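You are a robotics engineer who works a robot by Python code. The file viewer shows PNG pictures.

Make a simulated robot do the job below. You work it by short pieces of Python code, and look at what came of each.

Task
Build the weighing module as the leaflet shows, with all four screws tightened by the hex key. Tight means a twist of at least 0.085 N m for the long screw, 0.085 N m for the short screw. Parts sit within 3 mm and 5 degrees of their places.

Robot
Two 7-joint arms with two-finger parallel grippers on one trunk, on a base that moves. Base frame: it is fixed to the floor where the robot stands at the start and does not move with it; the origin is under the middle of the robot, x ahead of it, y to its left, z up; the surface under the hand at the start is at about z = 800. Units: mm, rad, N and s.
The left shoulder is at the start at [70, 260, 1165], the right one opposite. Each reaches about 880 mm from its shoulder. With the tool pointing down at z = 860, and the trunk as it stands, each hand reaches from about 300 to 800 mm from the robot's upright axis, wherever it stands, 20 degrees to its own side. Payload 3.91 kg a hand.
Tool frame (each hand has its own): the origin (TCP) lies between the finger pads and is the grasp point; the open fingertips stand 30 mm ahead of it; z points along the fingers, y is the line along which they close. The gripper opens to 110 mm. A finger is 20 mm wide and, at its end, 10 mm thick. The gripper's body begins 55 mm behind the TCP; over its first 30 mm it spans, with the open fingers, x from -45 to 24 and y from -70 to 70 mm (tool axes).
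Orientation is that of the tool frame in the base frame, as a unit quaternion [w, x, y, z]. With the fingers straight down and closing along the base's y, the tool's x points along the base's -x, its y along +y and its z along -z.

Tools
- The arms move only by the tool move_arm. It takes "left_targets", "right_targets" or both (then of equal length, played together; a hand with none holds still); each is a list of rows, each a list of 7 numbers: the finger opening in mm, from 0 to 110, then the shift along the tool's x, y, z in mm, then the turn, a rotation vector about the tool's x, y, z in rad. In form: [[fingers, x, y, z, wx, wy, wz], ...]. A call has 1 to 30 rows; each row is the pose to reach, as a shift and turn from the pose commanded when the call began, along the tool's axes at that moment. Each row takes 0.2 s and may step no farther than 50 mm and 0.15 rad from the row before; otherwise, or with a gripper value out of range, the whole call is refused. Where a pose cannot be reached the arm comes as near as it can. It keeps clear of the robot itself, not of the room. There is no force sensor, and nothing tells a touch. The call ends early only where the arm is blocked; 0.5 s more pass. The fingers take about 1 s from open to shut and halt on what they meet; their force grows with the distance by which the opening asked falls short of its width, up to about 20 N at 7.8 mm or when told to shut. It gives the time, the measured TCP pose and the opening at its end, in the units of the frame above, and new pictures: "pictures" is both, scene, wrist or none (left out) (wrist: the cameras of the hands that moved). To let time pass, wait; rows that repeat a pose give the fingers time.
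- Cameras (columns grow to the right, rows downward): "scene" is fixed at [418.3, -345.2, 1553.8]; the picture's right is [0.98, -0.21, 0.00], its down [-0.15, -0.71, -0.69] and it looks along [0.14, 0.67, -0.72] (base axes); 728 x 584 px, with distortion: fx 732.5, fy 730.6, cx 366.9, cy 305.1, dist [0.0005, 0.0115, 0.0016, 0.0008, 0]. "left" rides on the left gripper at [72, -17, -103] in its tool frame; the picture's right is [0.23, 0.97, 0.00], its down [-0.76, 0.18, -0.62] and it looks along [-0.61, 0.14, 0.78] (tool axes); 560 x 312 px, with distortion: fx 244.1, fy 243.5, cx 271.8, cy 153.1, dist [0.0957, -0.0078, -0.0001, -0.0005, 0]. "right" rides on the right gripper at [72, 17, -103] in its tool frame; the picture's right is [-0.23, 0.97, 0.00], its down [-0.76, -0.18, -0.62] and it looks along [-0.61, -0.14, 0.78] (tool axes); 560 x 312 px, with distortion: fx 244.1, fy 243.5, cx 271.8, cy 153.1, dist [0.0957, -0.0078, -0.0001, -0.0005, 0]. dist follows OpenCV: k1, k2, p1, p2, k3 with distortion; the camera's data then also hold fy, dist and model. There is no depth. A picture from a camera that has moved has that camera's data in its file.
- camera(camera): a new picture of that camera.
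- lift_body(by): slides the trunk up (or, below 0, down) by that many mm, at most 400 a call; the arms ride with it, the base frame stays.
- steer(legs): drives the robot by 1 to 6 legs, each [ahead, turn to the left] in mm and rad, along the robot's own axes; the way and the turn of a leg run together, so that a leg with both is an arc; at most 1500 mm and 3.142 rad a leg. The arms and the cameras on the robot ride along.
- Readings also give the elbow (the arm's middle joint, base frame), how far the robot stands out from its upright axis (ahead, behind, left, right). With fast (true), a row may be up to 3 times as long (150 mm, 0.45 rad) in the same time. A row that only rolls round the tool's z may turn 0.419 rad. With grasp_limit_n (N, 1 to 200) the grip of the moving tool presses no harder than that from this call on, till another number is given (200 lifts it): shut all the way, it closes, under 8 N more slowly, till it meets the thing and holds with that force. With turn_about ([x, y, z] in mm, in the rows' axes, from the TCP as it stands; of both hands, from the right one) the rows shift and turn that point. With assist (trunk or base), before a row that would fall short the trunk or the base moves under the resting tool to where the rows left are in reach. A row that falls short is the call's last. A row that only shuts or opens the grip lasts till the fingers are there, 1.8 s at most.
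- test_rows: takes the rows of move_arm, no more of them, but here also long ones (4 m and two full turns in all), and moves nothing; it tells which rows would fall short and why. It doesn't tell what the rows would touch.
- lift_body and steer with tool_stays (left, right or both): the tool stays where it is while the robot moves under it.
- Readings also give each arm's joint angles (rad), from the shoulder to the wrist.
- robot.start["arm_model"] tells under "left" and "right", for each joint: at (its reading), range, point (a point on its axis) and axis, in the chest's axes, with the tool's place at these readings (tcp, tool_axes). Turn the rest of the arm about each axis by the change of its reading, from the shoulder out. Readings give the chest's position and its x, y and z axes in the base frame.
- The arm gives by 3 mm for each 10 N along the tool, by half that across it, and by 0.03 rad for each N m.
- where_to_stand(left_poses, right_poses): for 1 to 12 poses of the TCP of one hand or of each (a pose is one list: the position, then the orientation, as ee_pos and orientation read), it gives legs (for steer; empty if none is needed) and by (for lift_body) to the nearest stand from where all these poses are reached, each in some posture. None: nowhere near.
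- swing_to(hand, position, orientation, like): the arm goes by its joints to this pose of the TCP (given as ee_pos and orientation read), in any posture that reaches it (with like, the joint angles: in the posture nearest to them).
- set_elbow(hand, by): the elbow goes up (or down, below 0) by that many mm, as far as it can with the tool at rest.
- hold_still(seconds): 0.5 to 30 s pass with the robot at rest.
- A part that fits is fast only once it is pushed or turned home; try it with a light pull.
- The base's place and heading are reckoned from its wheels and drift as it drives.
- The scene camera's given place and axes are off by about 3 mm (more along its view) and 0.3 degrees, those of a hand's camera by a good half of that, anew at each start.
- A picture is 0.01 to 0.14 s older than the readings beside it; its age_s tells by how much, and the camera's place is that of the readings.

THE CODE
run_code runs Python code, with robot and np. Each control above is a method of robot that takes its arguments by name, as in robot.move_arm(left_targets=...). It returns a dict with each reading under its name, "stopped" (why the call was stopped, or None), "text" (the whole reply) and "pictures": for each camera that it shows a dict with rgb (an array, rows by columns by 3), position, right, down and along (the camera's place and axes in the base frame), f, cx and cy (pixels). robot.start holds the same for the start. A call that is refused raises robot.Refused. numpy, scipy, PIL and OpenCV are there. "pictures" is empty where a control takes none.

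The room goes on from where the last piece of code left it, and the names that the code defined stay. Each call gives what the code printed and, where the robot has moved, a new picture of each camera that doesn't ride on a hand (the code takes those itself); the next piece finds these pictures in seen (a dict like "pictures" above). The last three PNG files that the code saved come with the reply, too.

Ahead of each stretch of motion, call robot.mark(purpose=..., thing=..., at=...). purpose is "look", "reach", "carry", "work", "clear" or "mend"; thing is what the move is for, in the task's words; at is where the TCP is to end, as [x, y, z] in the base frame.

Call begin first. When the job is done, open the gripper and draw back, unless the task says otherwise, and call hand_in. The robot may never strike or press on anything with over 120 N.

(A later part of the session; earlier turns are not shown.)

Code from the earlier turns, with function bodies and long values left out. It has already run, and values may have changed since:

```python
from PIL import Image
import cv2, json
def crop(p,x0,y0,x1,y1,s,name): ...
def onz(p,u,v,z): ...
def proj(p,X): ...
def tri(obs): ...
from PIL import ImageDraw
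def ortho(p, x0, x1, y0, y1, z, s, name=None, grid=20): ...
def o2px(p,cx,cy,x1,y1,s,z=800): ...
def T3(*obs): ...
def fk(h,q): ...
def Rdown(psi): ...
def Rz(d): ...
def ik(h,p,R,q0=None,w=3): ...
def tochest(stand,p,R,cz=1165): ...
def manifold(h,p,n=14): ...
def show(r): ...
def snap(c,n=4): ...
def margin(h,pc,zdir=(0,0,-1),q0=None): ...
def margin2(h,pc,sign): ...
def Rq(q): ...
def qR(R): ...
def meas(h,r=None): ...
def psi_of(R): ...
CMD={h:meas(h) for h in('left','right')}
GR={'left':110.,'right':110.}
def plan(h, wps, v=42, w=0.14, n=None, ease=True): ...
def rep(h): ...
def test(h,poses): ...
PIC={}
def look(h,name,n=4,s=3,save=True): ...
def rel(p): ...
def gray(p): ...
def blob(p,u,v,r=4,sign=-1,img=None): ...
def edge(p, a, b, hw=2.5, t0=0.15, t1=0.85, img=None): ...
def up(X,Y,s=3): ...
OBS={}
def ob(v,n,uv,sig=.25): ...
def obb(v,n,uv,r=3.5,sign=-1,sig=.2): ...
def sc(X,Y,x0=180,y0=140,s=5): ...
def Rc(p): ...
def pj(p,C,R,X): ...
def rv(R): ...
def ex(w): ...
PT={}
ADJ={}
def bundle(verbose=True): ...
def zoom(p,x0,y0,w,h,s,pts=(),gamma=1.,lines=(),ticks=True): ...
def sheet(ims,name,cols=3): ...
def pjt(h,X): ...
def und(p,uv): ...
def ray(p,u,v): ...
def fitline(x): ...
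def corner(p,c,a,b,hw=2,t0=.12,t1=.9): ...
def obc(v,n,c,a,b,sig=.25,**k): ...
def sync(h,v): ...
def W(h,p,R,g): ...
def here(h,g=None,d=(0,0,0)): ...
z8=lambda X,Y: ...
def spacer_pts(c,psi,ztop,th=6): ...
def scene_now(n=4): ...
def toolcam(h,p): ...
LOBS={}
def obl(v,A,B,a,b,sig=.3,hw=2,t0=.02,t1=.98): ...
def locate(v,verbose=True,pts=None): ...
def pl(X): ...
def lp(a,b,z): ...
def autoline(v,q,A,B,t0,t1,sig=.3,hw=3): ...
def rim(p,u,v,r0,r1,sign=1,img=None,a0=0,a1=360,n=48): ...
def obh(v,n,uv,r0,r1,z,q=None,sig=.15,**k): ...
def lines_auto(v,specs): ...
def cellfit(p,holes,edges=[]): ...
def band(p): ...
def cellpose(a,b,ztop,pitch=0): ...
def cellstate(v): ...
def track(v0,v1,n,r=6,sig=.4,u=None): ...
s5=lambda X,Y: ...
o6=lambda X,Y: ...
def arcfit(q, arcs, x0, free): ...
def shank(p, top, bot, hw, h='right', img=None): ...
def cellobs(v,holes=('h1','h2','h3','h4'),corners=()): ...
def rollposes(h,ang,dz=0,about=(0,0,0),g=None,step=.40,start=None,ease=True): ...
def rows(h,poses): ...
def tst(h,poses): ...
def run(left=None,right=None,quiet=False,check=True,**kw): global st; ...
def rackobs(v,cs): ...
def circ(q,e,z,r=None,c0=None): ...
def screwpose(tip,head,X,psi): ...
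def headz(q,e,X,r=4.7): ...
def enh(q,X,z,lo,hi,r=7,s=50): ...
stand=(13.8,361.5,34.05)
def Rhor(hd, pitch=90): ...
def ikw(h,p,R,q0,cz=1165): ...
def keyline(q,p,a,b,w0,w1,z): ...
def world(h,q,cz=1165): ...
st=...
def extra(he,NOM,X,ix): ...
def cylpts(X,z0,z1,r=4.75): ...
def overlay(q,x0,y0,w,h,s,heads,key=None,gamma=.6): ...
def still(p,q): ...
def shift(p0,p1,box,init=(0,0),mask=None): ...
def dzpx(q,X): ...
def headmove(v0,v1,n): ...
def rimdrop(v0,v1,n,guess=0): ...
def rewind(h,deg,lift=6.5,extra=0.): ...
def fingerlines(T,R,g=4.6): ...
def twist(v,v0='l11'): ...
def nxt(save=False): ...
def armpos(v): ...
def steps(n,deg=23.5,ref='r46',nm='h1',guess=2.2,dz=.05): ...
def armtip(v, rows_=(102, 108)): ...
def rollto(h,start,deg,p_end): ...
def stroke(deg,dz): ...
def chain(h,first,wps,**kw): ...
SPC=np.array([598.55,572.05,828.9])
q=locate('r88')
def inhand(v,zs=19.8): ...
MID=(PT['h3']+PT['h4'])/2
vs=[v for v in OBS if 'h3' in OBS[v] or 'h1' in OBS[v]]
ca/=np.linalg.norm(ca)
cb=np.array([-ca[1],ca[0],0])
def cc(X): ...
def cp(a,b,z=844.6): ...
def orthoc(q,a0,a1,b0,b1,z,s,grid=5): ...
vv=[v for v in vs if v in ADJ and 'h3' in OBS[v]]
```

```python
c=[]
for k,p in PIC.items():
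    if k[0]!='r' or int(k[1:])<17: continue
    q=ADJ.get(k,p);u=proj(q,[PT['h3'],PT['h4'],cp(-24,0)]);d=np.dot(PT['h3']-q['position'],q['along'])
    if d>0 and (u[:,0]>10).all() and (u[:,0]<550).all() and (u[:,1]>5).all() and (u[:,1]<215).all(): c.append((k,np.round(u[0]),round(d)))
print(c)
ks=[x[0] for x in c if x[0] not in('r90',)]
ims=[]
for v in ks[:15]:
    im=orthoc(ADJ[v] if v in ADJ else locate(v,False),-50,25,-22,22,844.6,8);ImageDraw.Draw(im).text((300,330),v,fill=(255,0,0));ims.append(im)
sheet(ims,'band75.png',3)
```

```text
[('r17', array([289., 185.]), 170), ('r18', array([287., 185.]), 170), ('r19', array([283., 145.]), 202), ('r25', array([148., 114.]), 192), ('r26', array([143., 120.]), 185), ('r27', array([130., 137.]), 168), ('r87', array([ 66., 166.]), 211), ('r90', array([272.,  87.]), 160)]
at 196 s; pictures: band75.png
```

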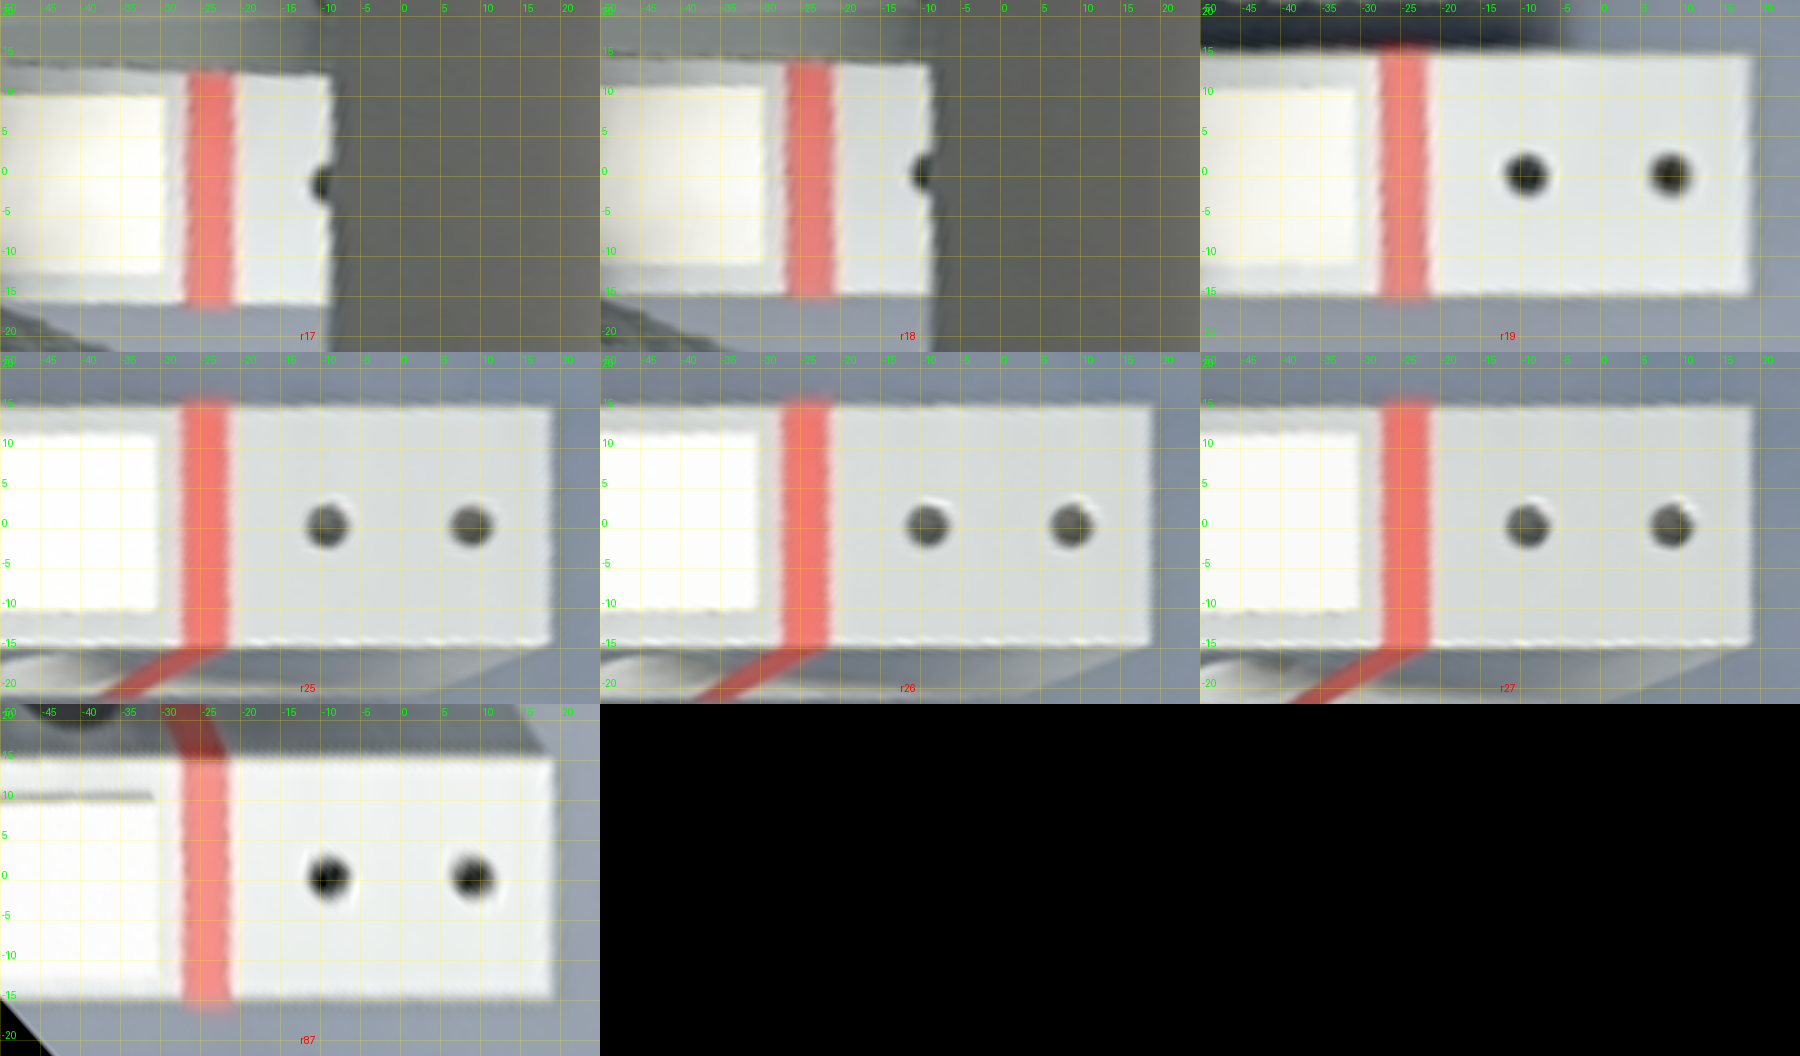

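```python
def prof_edge(q,A,B,z,half=2.,ch=None):
    # edge offset near the segment A-B (cell coords), along its normal
    A=np.array(A,float);B=np.array(B,float);e=(B-A)/np.linalg.norm(B-A);n=np.array([e[1],-e[0]]);s=np.arange(-half-.5,half+.51,.05)
    ts=np.linspace(0,1,25);P_=A+(B-A)*ts[:,None,None]+s[None,:,None]*n
    X=MID+P_[...,:1]*ca+P_[...,1:]*cb;X[...,2]=z
    u=proj(q,X.reshape(-1,3)).astype(np.float32).reshape(len(ts),len(s),2)
    pr=cv2.remap(gray(q),u[...,0],u[...,1],cv2.INTER_CUBIC).mean(0);d=np.abs(pr[20:]-pr[:-20]);ss=s[10:-10]
    w=np.clip(d-.6*d.max(),0,None)*(np.abs(ss-ss[d.argmax()])<1.2);o=(w*ss).sum()/w.sum();return (A+B)/2+n*o
def holec(q,n,z=844.6,r=2.7):
    uv=proj(q,PT[n])[0];k=244/np.dot(PT[n]-q['position'],q['along']);uv=blob(q,*uv,r*k*1.7)
    return cc(circ(q,rim(q,*uv,r*k*.5,r*k*1.6),z)[0])
for v in('r19','r25','r26','r27','r87'):
    q=ADJ[v];m=(holec(q,'h3')+holec(q,'h4'))/2
    print(v,m[:2],[round(prof_edge(q,(a,-10),(a,10),844.7)[0]-m[0],2) for a in(-27.3,-21.3,19)],[round(prof_edge(q,(-18,b),(15,b),844.6)[1]-m[1],2) for b in(-15,15)])
```

```text
r19 [-0.14  0.12] [-27.43, -21.41, 18.69] [-14.92, 15.03]
r25 [-0.07  0.18] [-27.26, -21.39, 18.76] [-15.0, 14.9]
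r26 [-0.06  0.21] [-27.27, -21.37, 18.76] [-15.0, 14.96]
r27 [-0.06  0.14] [-27.27, -21.28, 18.8] [-15.06, 14.94]
r87 [0.15 0.25] [-27.43, -21.42, 18.76] [-14.93, 15.02]
at 196 s; pictures: none, as the robot has not moved
```

```python
B0=.17
PT.update(cL0=cp(-90,-15+B0),cL1=cp(18.7,-15+B0),cR0=cp(-90,15+B0),cR1=cp(18.7,15+B0),
          bA0=cp(-27.38,-15,844.7),bA1=cp(-27.38,15,844.7),bB0=cp(-21.42,-15,844.7),bB1=cp(-21.42,15,844.7))
PT['h3']=cp(-9.05,B0);PT['h4']=cp(8.95,B0)
SPH=np.array([[9.18,-.27,19.8],[-8.66,-.08,19.8]]);
print([ (k,np.round(shift(PIC['r89'],PIC['r90'],b),2)) for k,b in dict(padL=(180,64,208,100),padR=(308,34,340,70),h=(258,100,284,140)).items()])
def spstate(v,amax=-29,plate=True):
    LOBS[v]=[];OBS[v]={};q=locate(v,False)
    t=lambda a:(a+90)/108.7
    for it in range(2):
        LOBS[v]=[]
        # farthest visible cell point
        a0=next(a for a in range(-90,-30) if proj(q,[cp(a,15),cp(a,-15)])[:,1].min()>3)
        autoline(v,q,'cL0','cL1',t(a0),t(amax),.15);autoline(v,q,'cR0','cR1',t(a0),t(amax),.15)
        autoline(v,q,'bA0','bA1',.15,.85,.15,2.5)
        if amax>-29.5: autoline(v,q,'bB0','bB1',.15,.85,.2,2.5)
        q=locate(v,it==1)
    T,R=q['tcp'];H_=[cc(T+R@x) for x in SPH];m=(H_[0]+H_[1])/2
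    print('holes',np.round(H_,2),'mid err',np.round(m[:2]-[-.05,B0],2),'yaw %.2f'%np.degrees(np.arctan2(*(H_[1]-H_[0])[1::-1])),'top z %.2f'%m[2])
    return q,m
q,m=spstate('r90')
```

```text
[('padL', array([ 0.43, -0.31])), ('padR', array([0.57, 0.38])), ('h', array([-0.44,  1.02]))]
r90 TCP [428.5  509.18 894.26] psi -78.91 zax [    3.06    -0.29 -1000.  ] vs reading [ 0.3  -0.62  0.16] res {'L0': (-0.08, -0.36), 'L1': (0.33, 0.08), 'L2': (-0.08, -0.01), 'L3': (0.06, 0.11)}
holes [[-10.36  -1.71 874.45]
 [  7.48  -1.54 874.46]] mid err [-1.39 -1.8 ] yaw 0.54 top z 874.46
at 196 s; pictures: none, as the robot has not moved
```

```python
def spover(v,s=9,gamma=.45):
    tq=toolcam('right',PIC[v]);t=np.linspace(0,2*np.pi,40)
    ls=[proj(tq,np.c_[h[0]+3.5*np.cos(t),h[1]+3.5*np.sin(t),np.full(40,h[2])]) for h in SPH]
    return zoom(PIC[v],222,70,95,90,s,lines=ls,gamma=gamma)
sheet([spover('r89'),spover('r90')],'spov76.png',2)
def redc(v,box):
    a=PIC[v]['f32'];x0,y0,x1,y1=box;r=a[y0:y1,x0:x1];w=np.clip((r[...,0]-(r[...,1]+r[...,2])/2)/(r[...,0]+10)/.45,0,1);w=np.clip((w-.3)/.4,0,1)
    yy,xx=np.mgrid[y0:y1,x0:x1];return np.round([(w*xx).sum()/w.sum(),(w*yy).sum()/w.sum(),w.sum()],2)
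for v in('r88','r89','r90'): print(v,redc(v,(178,62,212,102)),redc(v,(305,30,342,74)))
```

```text
r88 [194.7   82.47 549.98] [321.88  52.06 684.84]
r89 [194.63  83.06 548.04] [321.68  52.49 679.87]
r90 [194.64  82.94 557.3 ] [321.73  52.23 679.54]
at 196 s; pictures: spov76.png
```

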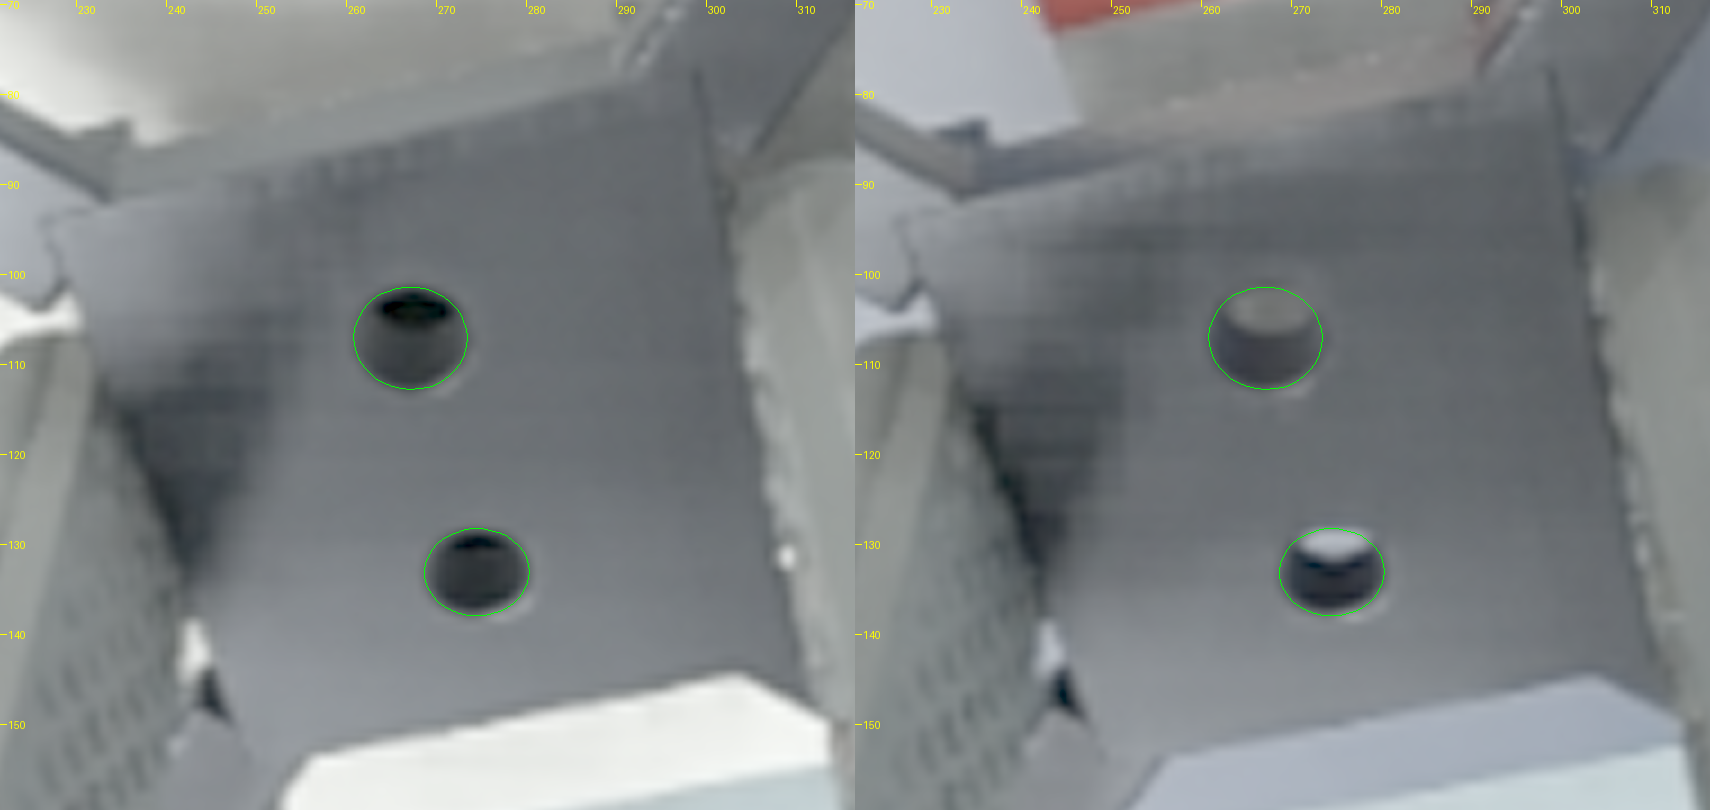

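```python
tq=toolcam('right',PIC['r90'])
for z in(19.8,24,28,32,36,40): print(z,np.round(proj(tq,[[22.2,-15.5,z],[22.2,-19.8,z],[22.2,15.5,z],[22.2,0,z],[9.18-3.3,-.27,z]]),1).tolist())
for v in ('r38','r40','r12','r5'):
    q=ADJ.get(v,PIC[v])
ims=[]
e1=(PT['sp2']-PT['sp1']);e1/=np.linalg.norm(e1);e2=np.array([-e1[1],e1[0],0])
for v in('r38','r12','r5'):
    q=ADJ.get(v,PIC[v]);ls=[]
    for dz in(0,8,14):
        c=[SPC+e1*a+e2*b-[0,0,dz] for a,b in((22,19.8),(22,-19.8),(-22,-19.8),(-22,19.8),(22,19.8))];ls.append(proj(q,c))
    u=proj(q,SPC)[0];ims.append(zoom(q,int(u[0])-55,int(u[1])-55,110,90,6,lines=ls,gamma=.5))
sheet(ims,'sk77.png',3)
```

```text
19.8 [[233.3, 91.4], [225.6, 93.0], [291.1, 78.5], [261.7, 85.1], [268.6, 112.4]]
24 [[234.3, 88.0], [226.7, 89.7], [290.6, 75.3], [262.0, 81.9], [268.6, 108.8]]
28 [[235.1, 85.0], [227.7, 86.6], [290.1, 72.5], [262.2, 78.9], [268.7, 105.5]]
32 [[235.9, 82.1], [228.7, 83.7], [289.7, 69.7], [262.4, 76.1], [268.8, 102.3]]
36 [[236.6, 79.3], [229.6, 80.9], [289.3, 67.1], [262.6, 73.4], [268.8, 99.3]]
40 [[237.4, 76.6], [230.4, 78.2], [288.9, 64.6], [262.8, 70.8], [268.9, 96.4]]
at 196 s; pictures: sk77.png
```

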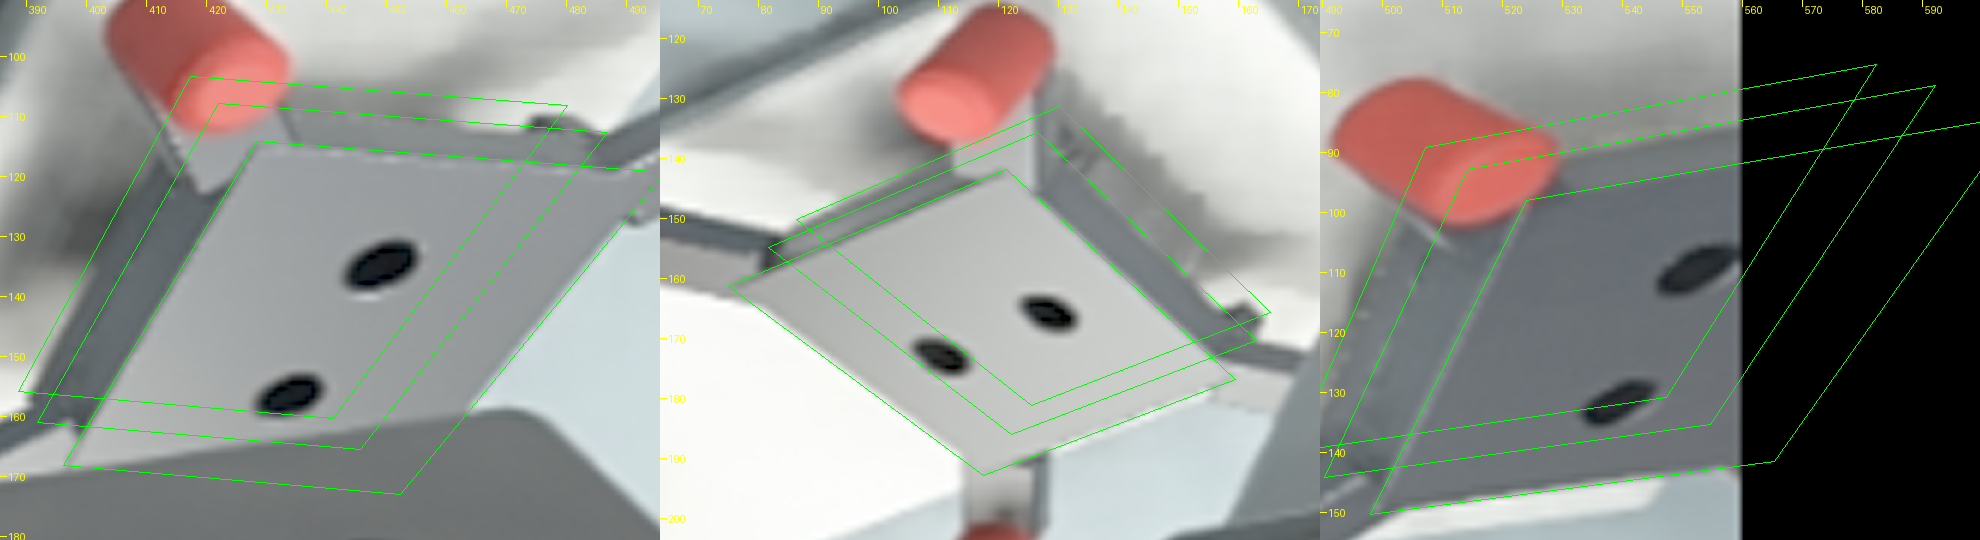

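```python
def nudge(h,da,db,dz,yaw=0,g=None):
    p,R=CMD[h];return (p+da*ca+db*cb+[0,0,dz],Rz(np.radians(yaw))@R,GR[h] if g is None else g)
run(right=plan('right',[nudge('right',1.2,1.7,-8,-.4),nudge('right',1.39,1.8,-15,-.5)],n=3))
look('right','r91',save=False);q,m=spstate('r91')
sheet([spover('r91')],'spov78.png',2)
```

```text
right p [429.8 509.4 878.2] psi -78.8 z [    3.     0. -1000.] g 39.7 | err [0.84 2.06 0.63] mrad [-0.1 -0.7 -3.9] | q [ 1.85  0.24 -2.04  2.08 -1.09  0.04 -0.95]
r91 TCP [431.6  508.62 879.02] psi -78.89 zax [    2.33    -0.48 -1000.  ] vs reading [ 1.8  -0.78  0.82] res {'L0': (-0.23, -0.4), 'L1': (0.64, 0.19), 'L2': (-0.04, -0.08), 'L3': (0.15, 0.11)}
holes [[ -9.21   1.2  859.22]
 [  8.63   1.37 859.23]] mid err [-0.24  1.11] yaw 0.56 top z 859.22
at 197 s; pictures: scene, spov78.png
```

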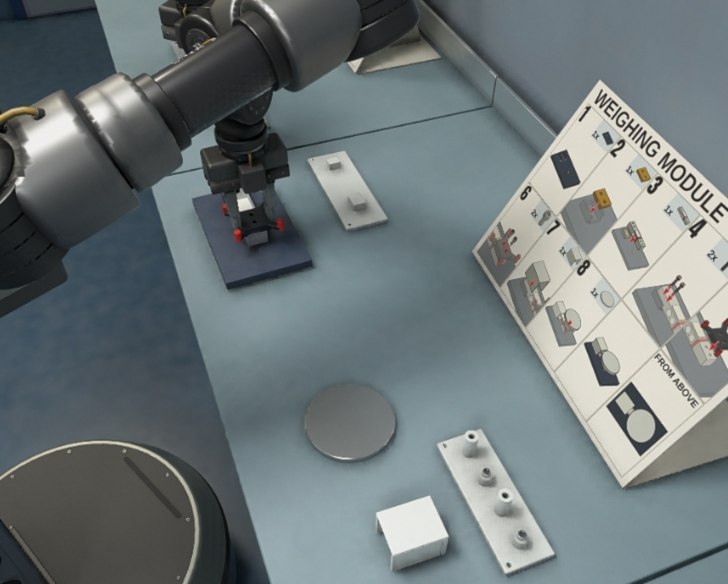

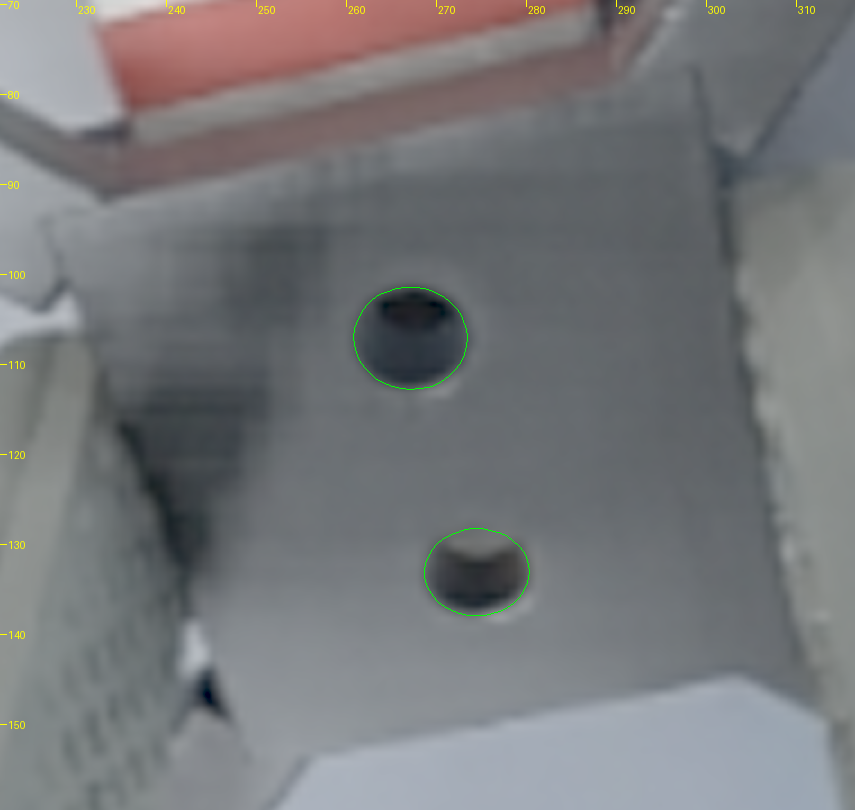

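```python
def nudge(h,da,db,dz,yaw=0,g=None):
    p,R=CMD[h];return (p+da*ca+db*cb+[0,0,dz],Rz(yaw)@R,GR[h] if g is None else g)
run(right=[nudge('right',.24,-1.1,-1.5,-.3),nudge('right',.24,-1.1,-4.5,-.3)])
look('right','r92',save=False);q,m=spstate('r92',amax=-30)
sheet([spover('r92'),zoom(PIC['r92'],205,0,110,90,9,gamma=.6,lines=[proj(q,[PT[a]+(PT[b]-PT[a])*t for t in np.linspace(0,1,30)]) for a,b in(('cL0','cL1'),('cR0','cR1'),('bA0','bA1'))])],'spov79.png',2)
```

```text
right p [430.1 507.4 874. ] psi -78.8 z [    3.     0. -1000.] g 39.7 | err [2.17 0.5  0.93] mrad [-0.1 -0.7  1.3] | q [ 1.84  0.24 -2.04  2.08 -1.09  0.04 -0.95]
r92 TCP [431.05 508.23 875.03] psi -78.90 zax [    1.78    -0.26 -1000.  ] vs reading [0.95 0.83 1.03] res {'L0': (-0.24, -0.3), 'L1': (0.37, 0.18), 'L2': (0.04, -0.02)}
holes [[ -8.94   0.58 855.23]
 [  8.9    0.75 855.24]] mid err [0.03 0.5 ] yaw 0.56 top z 855.23
at 197 s; pictures: scene, spov79.png
```

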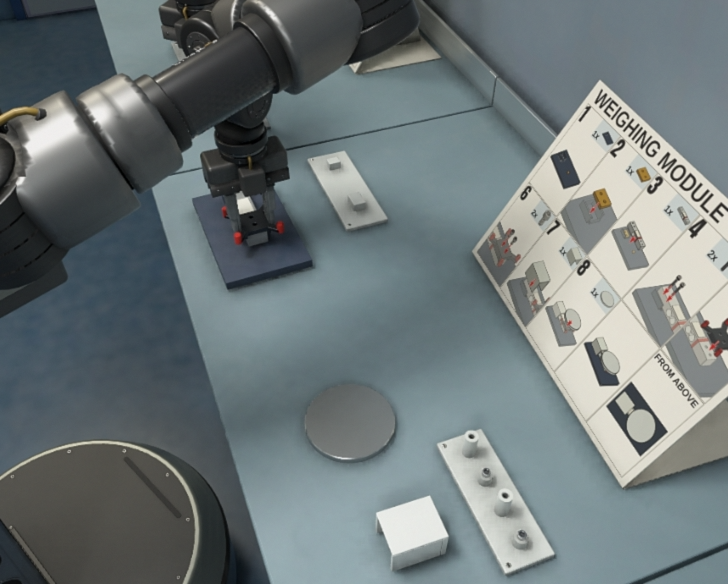

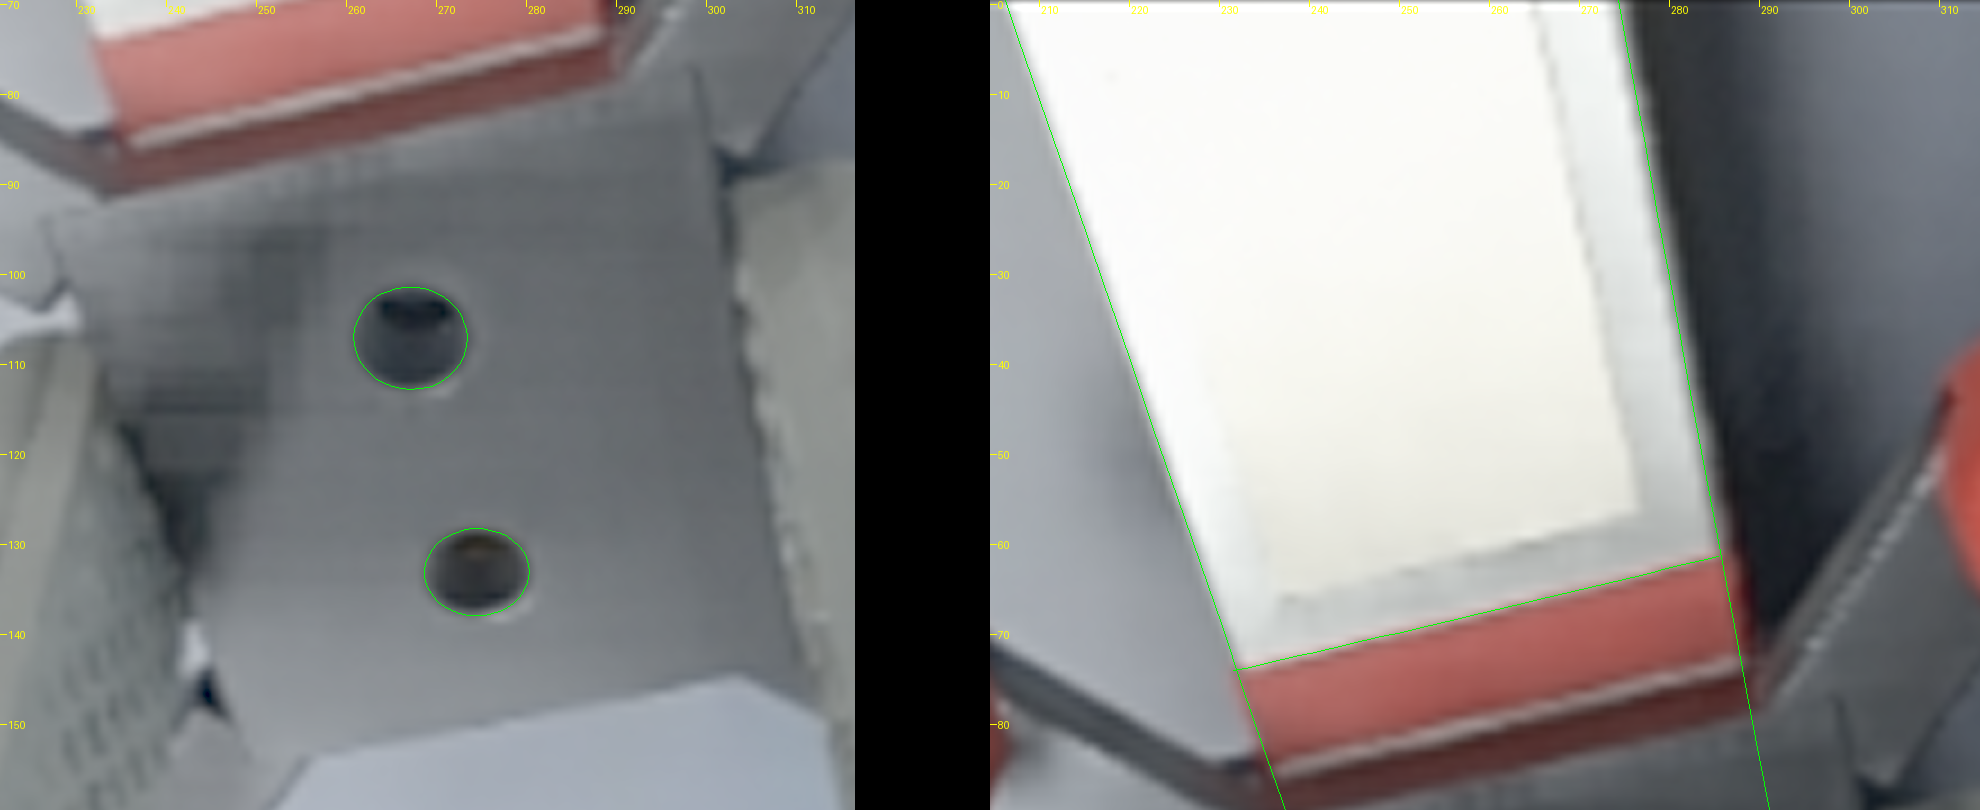

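```python
run(right=[nudge('right',0,-.5,-2,-.2),nudge('right',0,-.5,-4.3,-.2)])
look('right','r93',save=False);q,m=spstate('r93',amax=-30)
print(redc('r93',(178,62,212,102)),redc('r93',(305,30,342,74)))
sheet([spover('r93'),zoom(PIC['r93'],205,0,110,90,9,gamma=.6,lines=[proj(q,[PT[a]+(PT[b]-PT[a])*t for t in np.linspace(0,1,30)]) for a,b in(('cL0','cL1'),('cR0','cR1'),('bA0','bA1'))])],'spov80.png',2)
```

```text
right p [429.4 508.1 873.2] psi -79.4 z [    2.    -1. -1000.] g 39.7 | err [1.96 1.3  4.43] mrad [-1.6  0.6 -5.2] | q [ 1.83  0.24 -2.04  2.08 -1.09  0.03 -0.94]
r93 TCP [430.17 508.51 873.7 ] psi -79.41 zax [    1.68    -1.39 -1000.  ] vs reading [0.77 0.41 0.5 ] res {'L0': (-0.25, -0.34), 'L1': (0.43, 0.18), 'L2': (0.06, -0.04)}
holes [[ -9.36  -0.15 853.88]
 [  8.48  -0.14 853.91]] mid err [-0.39 -0.32] yaw 0.04 top z 853.90
[194.51  83.08 560.04] [321.88  52.24 694.97]
at 198 s; pictures: scene, spov80.png
```

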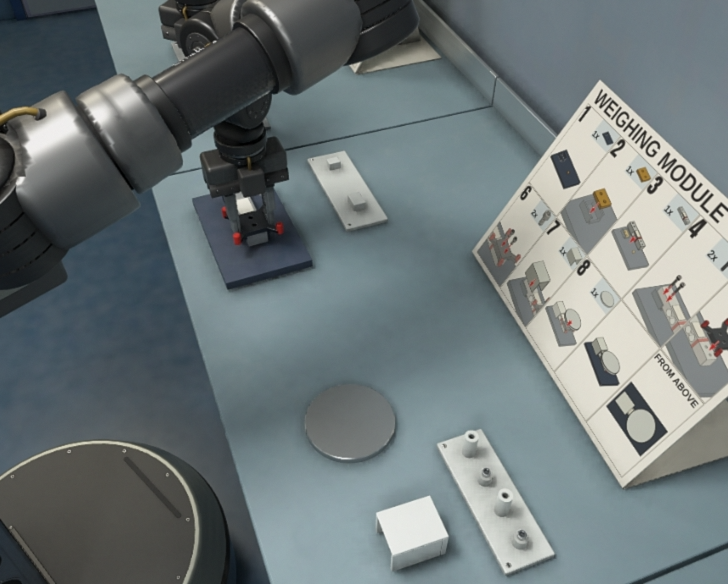

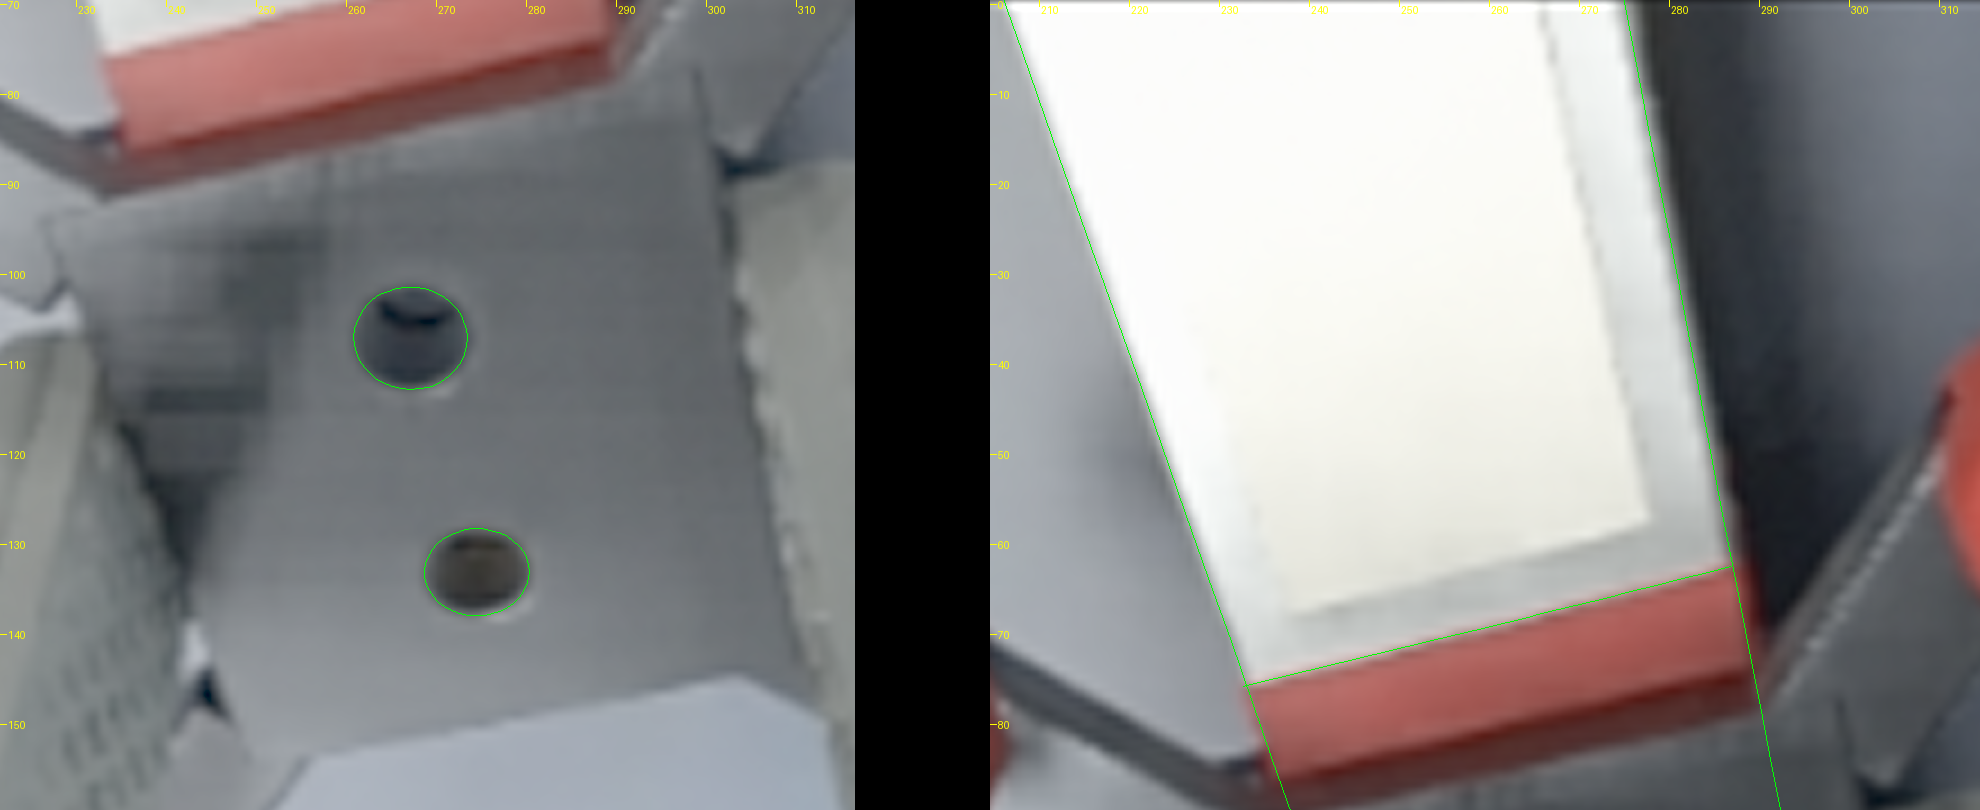

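```python
robot.mark(purpose='clear',thing='spider',at=[436,477,935])
e=nudge('right',0,0,2.6)
run(right=[e,(e[0],e[1],54)],quiet=True)
run(right=plan('right',[nudge('right',0,0,30,0,54),nudge('right',30,0,62,0,44)],v=30))
look('right','r94')
```

```text
right p [434.8 479.  933.6] psi -79.4 z [    3.     3. -1000.] g 44.4 | err [1.56 1.63 0.23] mrad [ 2.8 -0.4 -6.4] | q [ 1.98  0.33 -2.    2.21 -1.12  0.14 -0.9 ]
at 200 s; pictures: scene, r94.png
```

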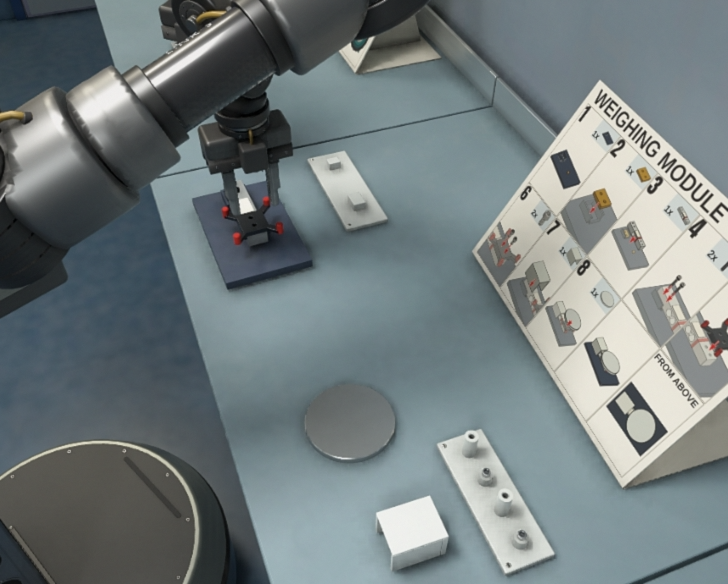

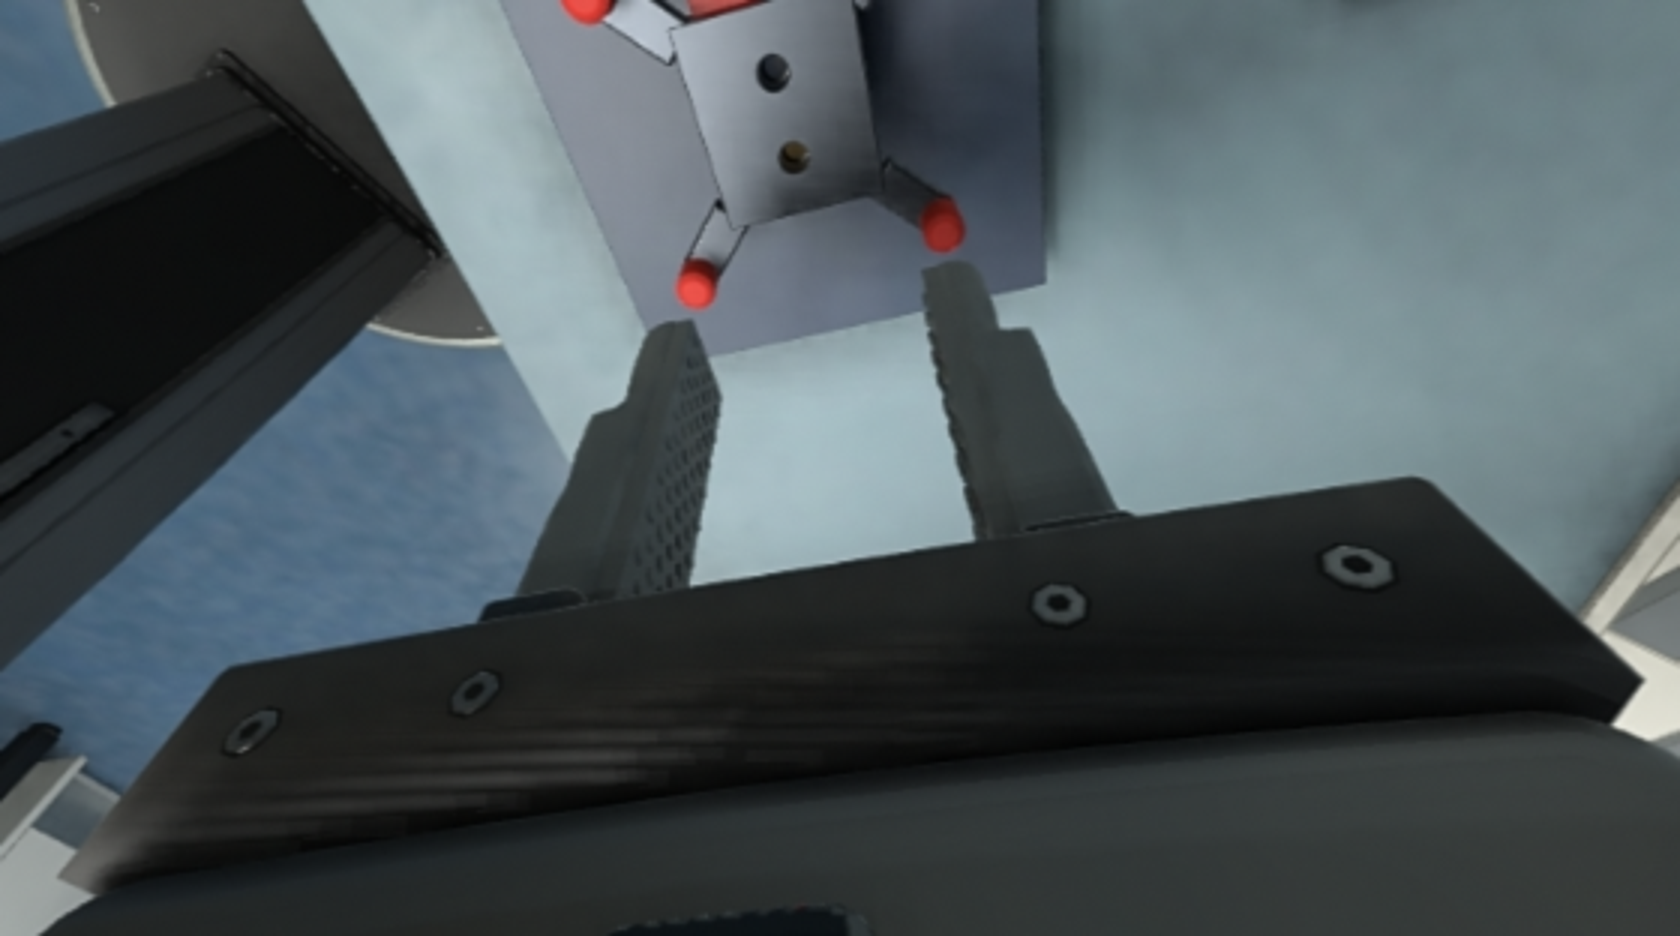

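```python
v='r94';LOBS[v]=[];OBS[v]={};q=locate(v,False)
f=lambda X:proj(q,X)[0]
obc(v,'plC',f(PT['plC']),f(PT['plC']+(PT['plB']-PT['plC'])*.4),f(PT['plC']+(PT['plD']-PT['plC'])*.25),hw=3,sig=.3)
autoline(v,q,'plD','plA',.08,.55,.3);autoline(v,q,'plC','plB',.05,.5,.3);autoline(v,q,'plC','plD',.5,.8,.3)
q=locate(v)
SZ=852.8
for n in('h3','h4'):
    uv=proj(q,np.r_[PT[n][:2],SZ])[0];uv=blob(PIC[v],*uv,8);c,r,e=circ(q,rim(PIC[v],*uv,4,8),SZ);print(n,cc(c),2*r,e)
t=np.linspace(0,2*np.pi,40)
ls=[proj(q,np.c_[PT[n][0]+r*np.cos(t),PT[n][1]+r*np.sin(t),np.full(40,z)]) for n in('h3','h4') for r,z in((3.5,SZ),(2.65,844.6))]
sheet([zoom(PIC[v],240,10,40,55,18,gamma=.6),zoom(PIC[v],240,10,40,55,18,gamma=.6,lines=ls)],'sph81.png',2)
```

```text
r94 plC [-0.43  0.58]
r94 TCP [435.97 479.3  933.64] psi -79.43 zax [   2.37    2.39 -999.99] vs reading [1.17 0.3  0.04] res {'plC': (0.28, -0.25), 'L0': (0.51, 0.26), 'L1': (0.35, -0.01), 'L2': (0.08, -0.52), 'L3': (-0.36, 0.36), 'L4': (0.02, 0.09)}
h3 [ -8.99  -0.02 852.8 ] 7.407075950911629 0.0376325112780842
h4 [  8.94  -0.12 852.8 ] 7.329758594714683 0.05313202791001781
at 200 s; pictures: sph81.png
```

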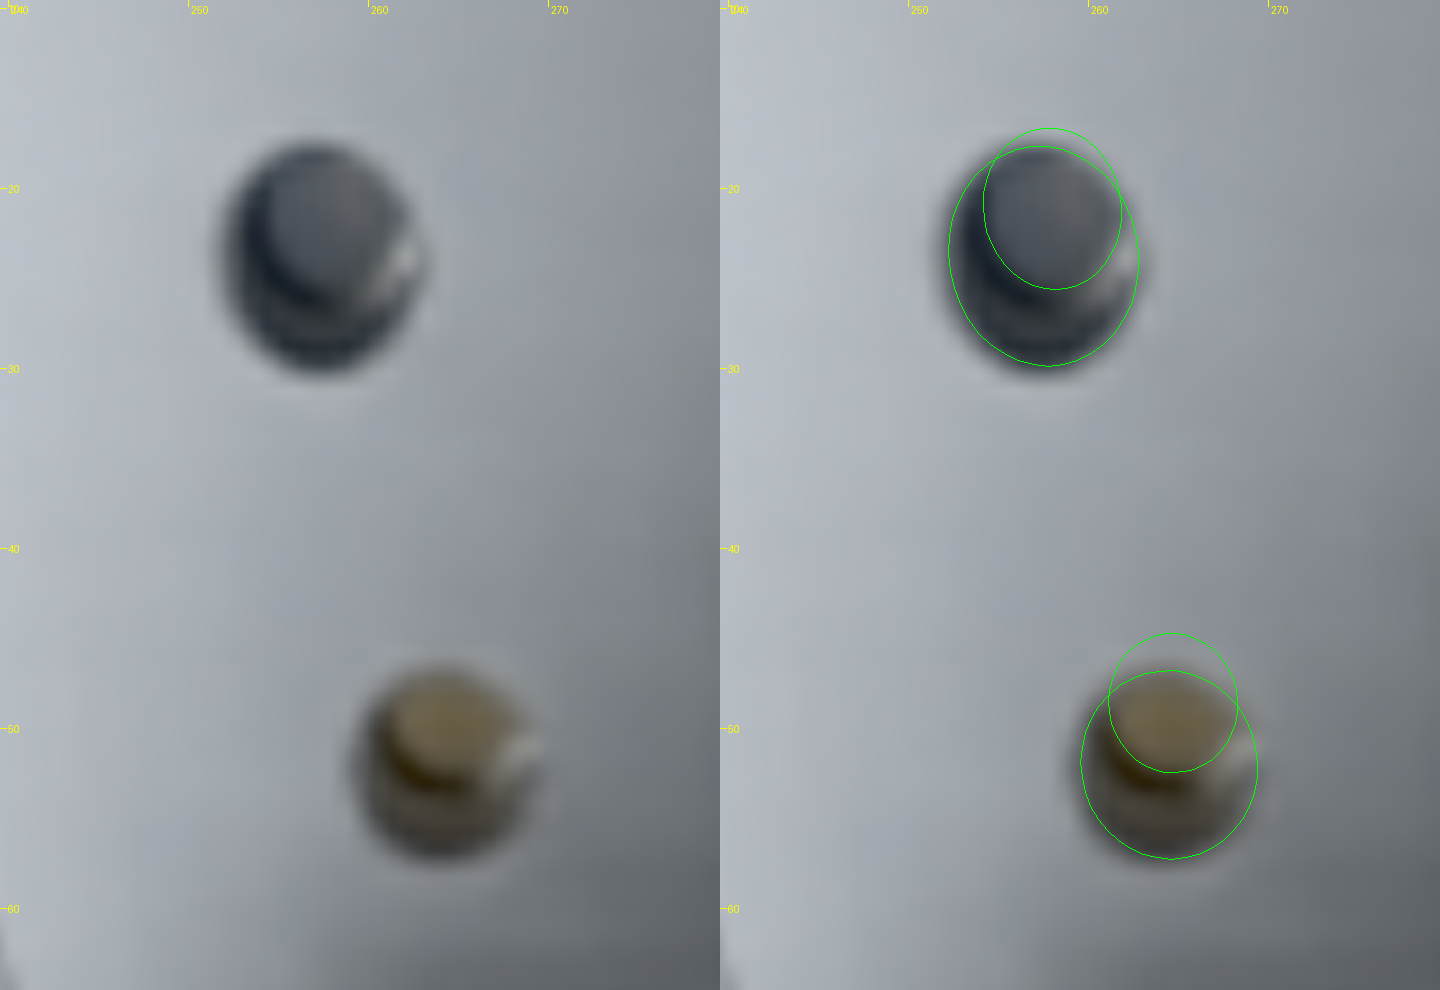

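```python
print({h:[np.round(j['range'],2).tolist() for j in robot.start['arm_model'][h]['joints']] if 'joints' in robot.start['arm_model'][h] else list(robot.start['arm_model'][h].keys()) for h in('left','right')})
print(stand,st['text'])
for v in('r20','r21','r22','r23','r24','r25','r26','r27','r28','r29','r30','r31','r32','r33','r34','r35','r36','r37'):
    T,R=PIC[v]['tcp'];print(v,T,'%.1f'%psi_of(R),PIC[v]['g'])
```

```text
{'left': ['at', 'range', 'point', 'axis', 'slides', 'tcp', 'tool_axes'], 'right': ['at', 'range', 'point', 'axis', 'slides', 'tcp', 'tool_axes']}
(13.8, 361.5, 34.05) time: 199.9
left_ee_pos: [400.4, 679.4, 1000.2]
left_orientation: [0.0, 0.887, 0.461, -0.001]
left_gripper_width: 4.5
left_joint angles: [2.035, 0.091, -1.915, 1.707, -1.211, 0.421, 0.401]
left_elbow: [206.5, 815.5, 1324.4]
right_ee_pos: [434.8, 479.0, 933.6]
right_orientation: [0.0, 0.639, 0.769, 0.002]
right_gripper_width: 44.4
right_joint angles: [1.979, 0.333, -1.995, 2.21, -1.119, 0.141, -0.902]
right_elbow: [552.2, 297.8, 1293.1]
right joints allow a turn about the tool's z of: [3.84, -2.094]
trunk travel left (down, up): [-674.0, 266.0]
robot x, y, heading: [13.8, 361.4, 0.594]
stands out: [587.0, 284.0, 331.0, 431.0]
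chest position: [14.6, 363.2, 1162.9]
chest axes: [[0.8272, 0.562, -0.0004], [-0.562, 0.8272, -0.0002], [0.0002, 0.0004, 1.0]]
r20 [574.2 206.5 926.2] -78.8 24.0
r21 [639.7  93.  894.9] -79.1 24.0
r22 [638.9  91.8 871.2] -78.8 15.3
r23 [637.6  92.2 872.1] -78.8 9.0
r24 [637.9  91.3 916.8] -79.0 9.0
r25 [410.8 613.5 911.1] 10.9 9.0
r26 [410.3 612.3 901.1] 10.9 9.0
r27 [410.9 612.9 880.9] 10.8 8.9
r28 [409.6 612.4 879. ] 64.4 8.9
r29 [612.6 111.5 921.8] 21.8 21.9
r30 [652.2  12.9 892.2] 10.0 21.9
r31 [648.9  13.1 871.5] 10.0 8.8
r32 [648.9  14.5 917.3] 10.0 8.8
r33 [415.9 591.8 913.8] 100.6 8.8
r34 [414.  592.4 908.8] 100.6 8.8
r35 [414.7 591.4 904.9] 100.6 8.8
r36 [413.4 591.  880.7] 100.6 8.8
r37 [418.5 597.8 906.1] 65.8 33.7
at 200 s; pictures: none, as the robot has not moved
```

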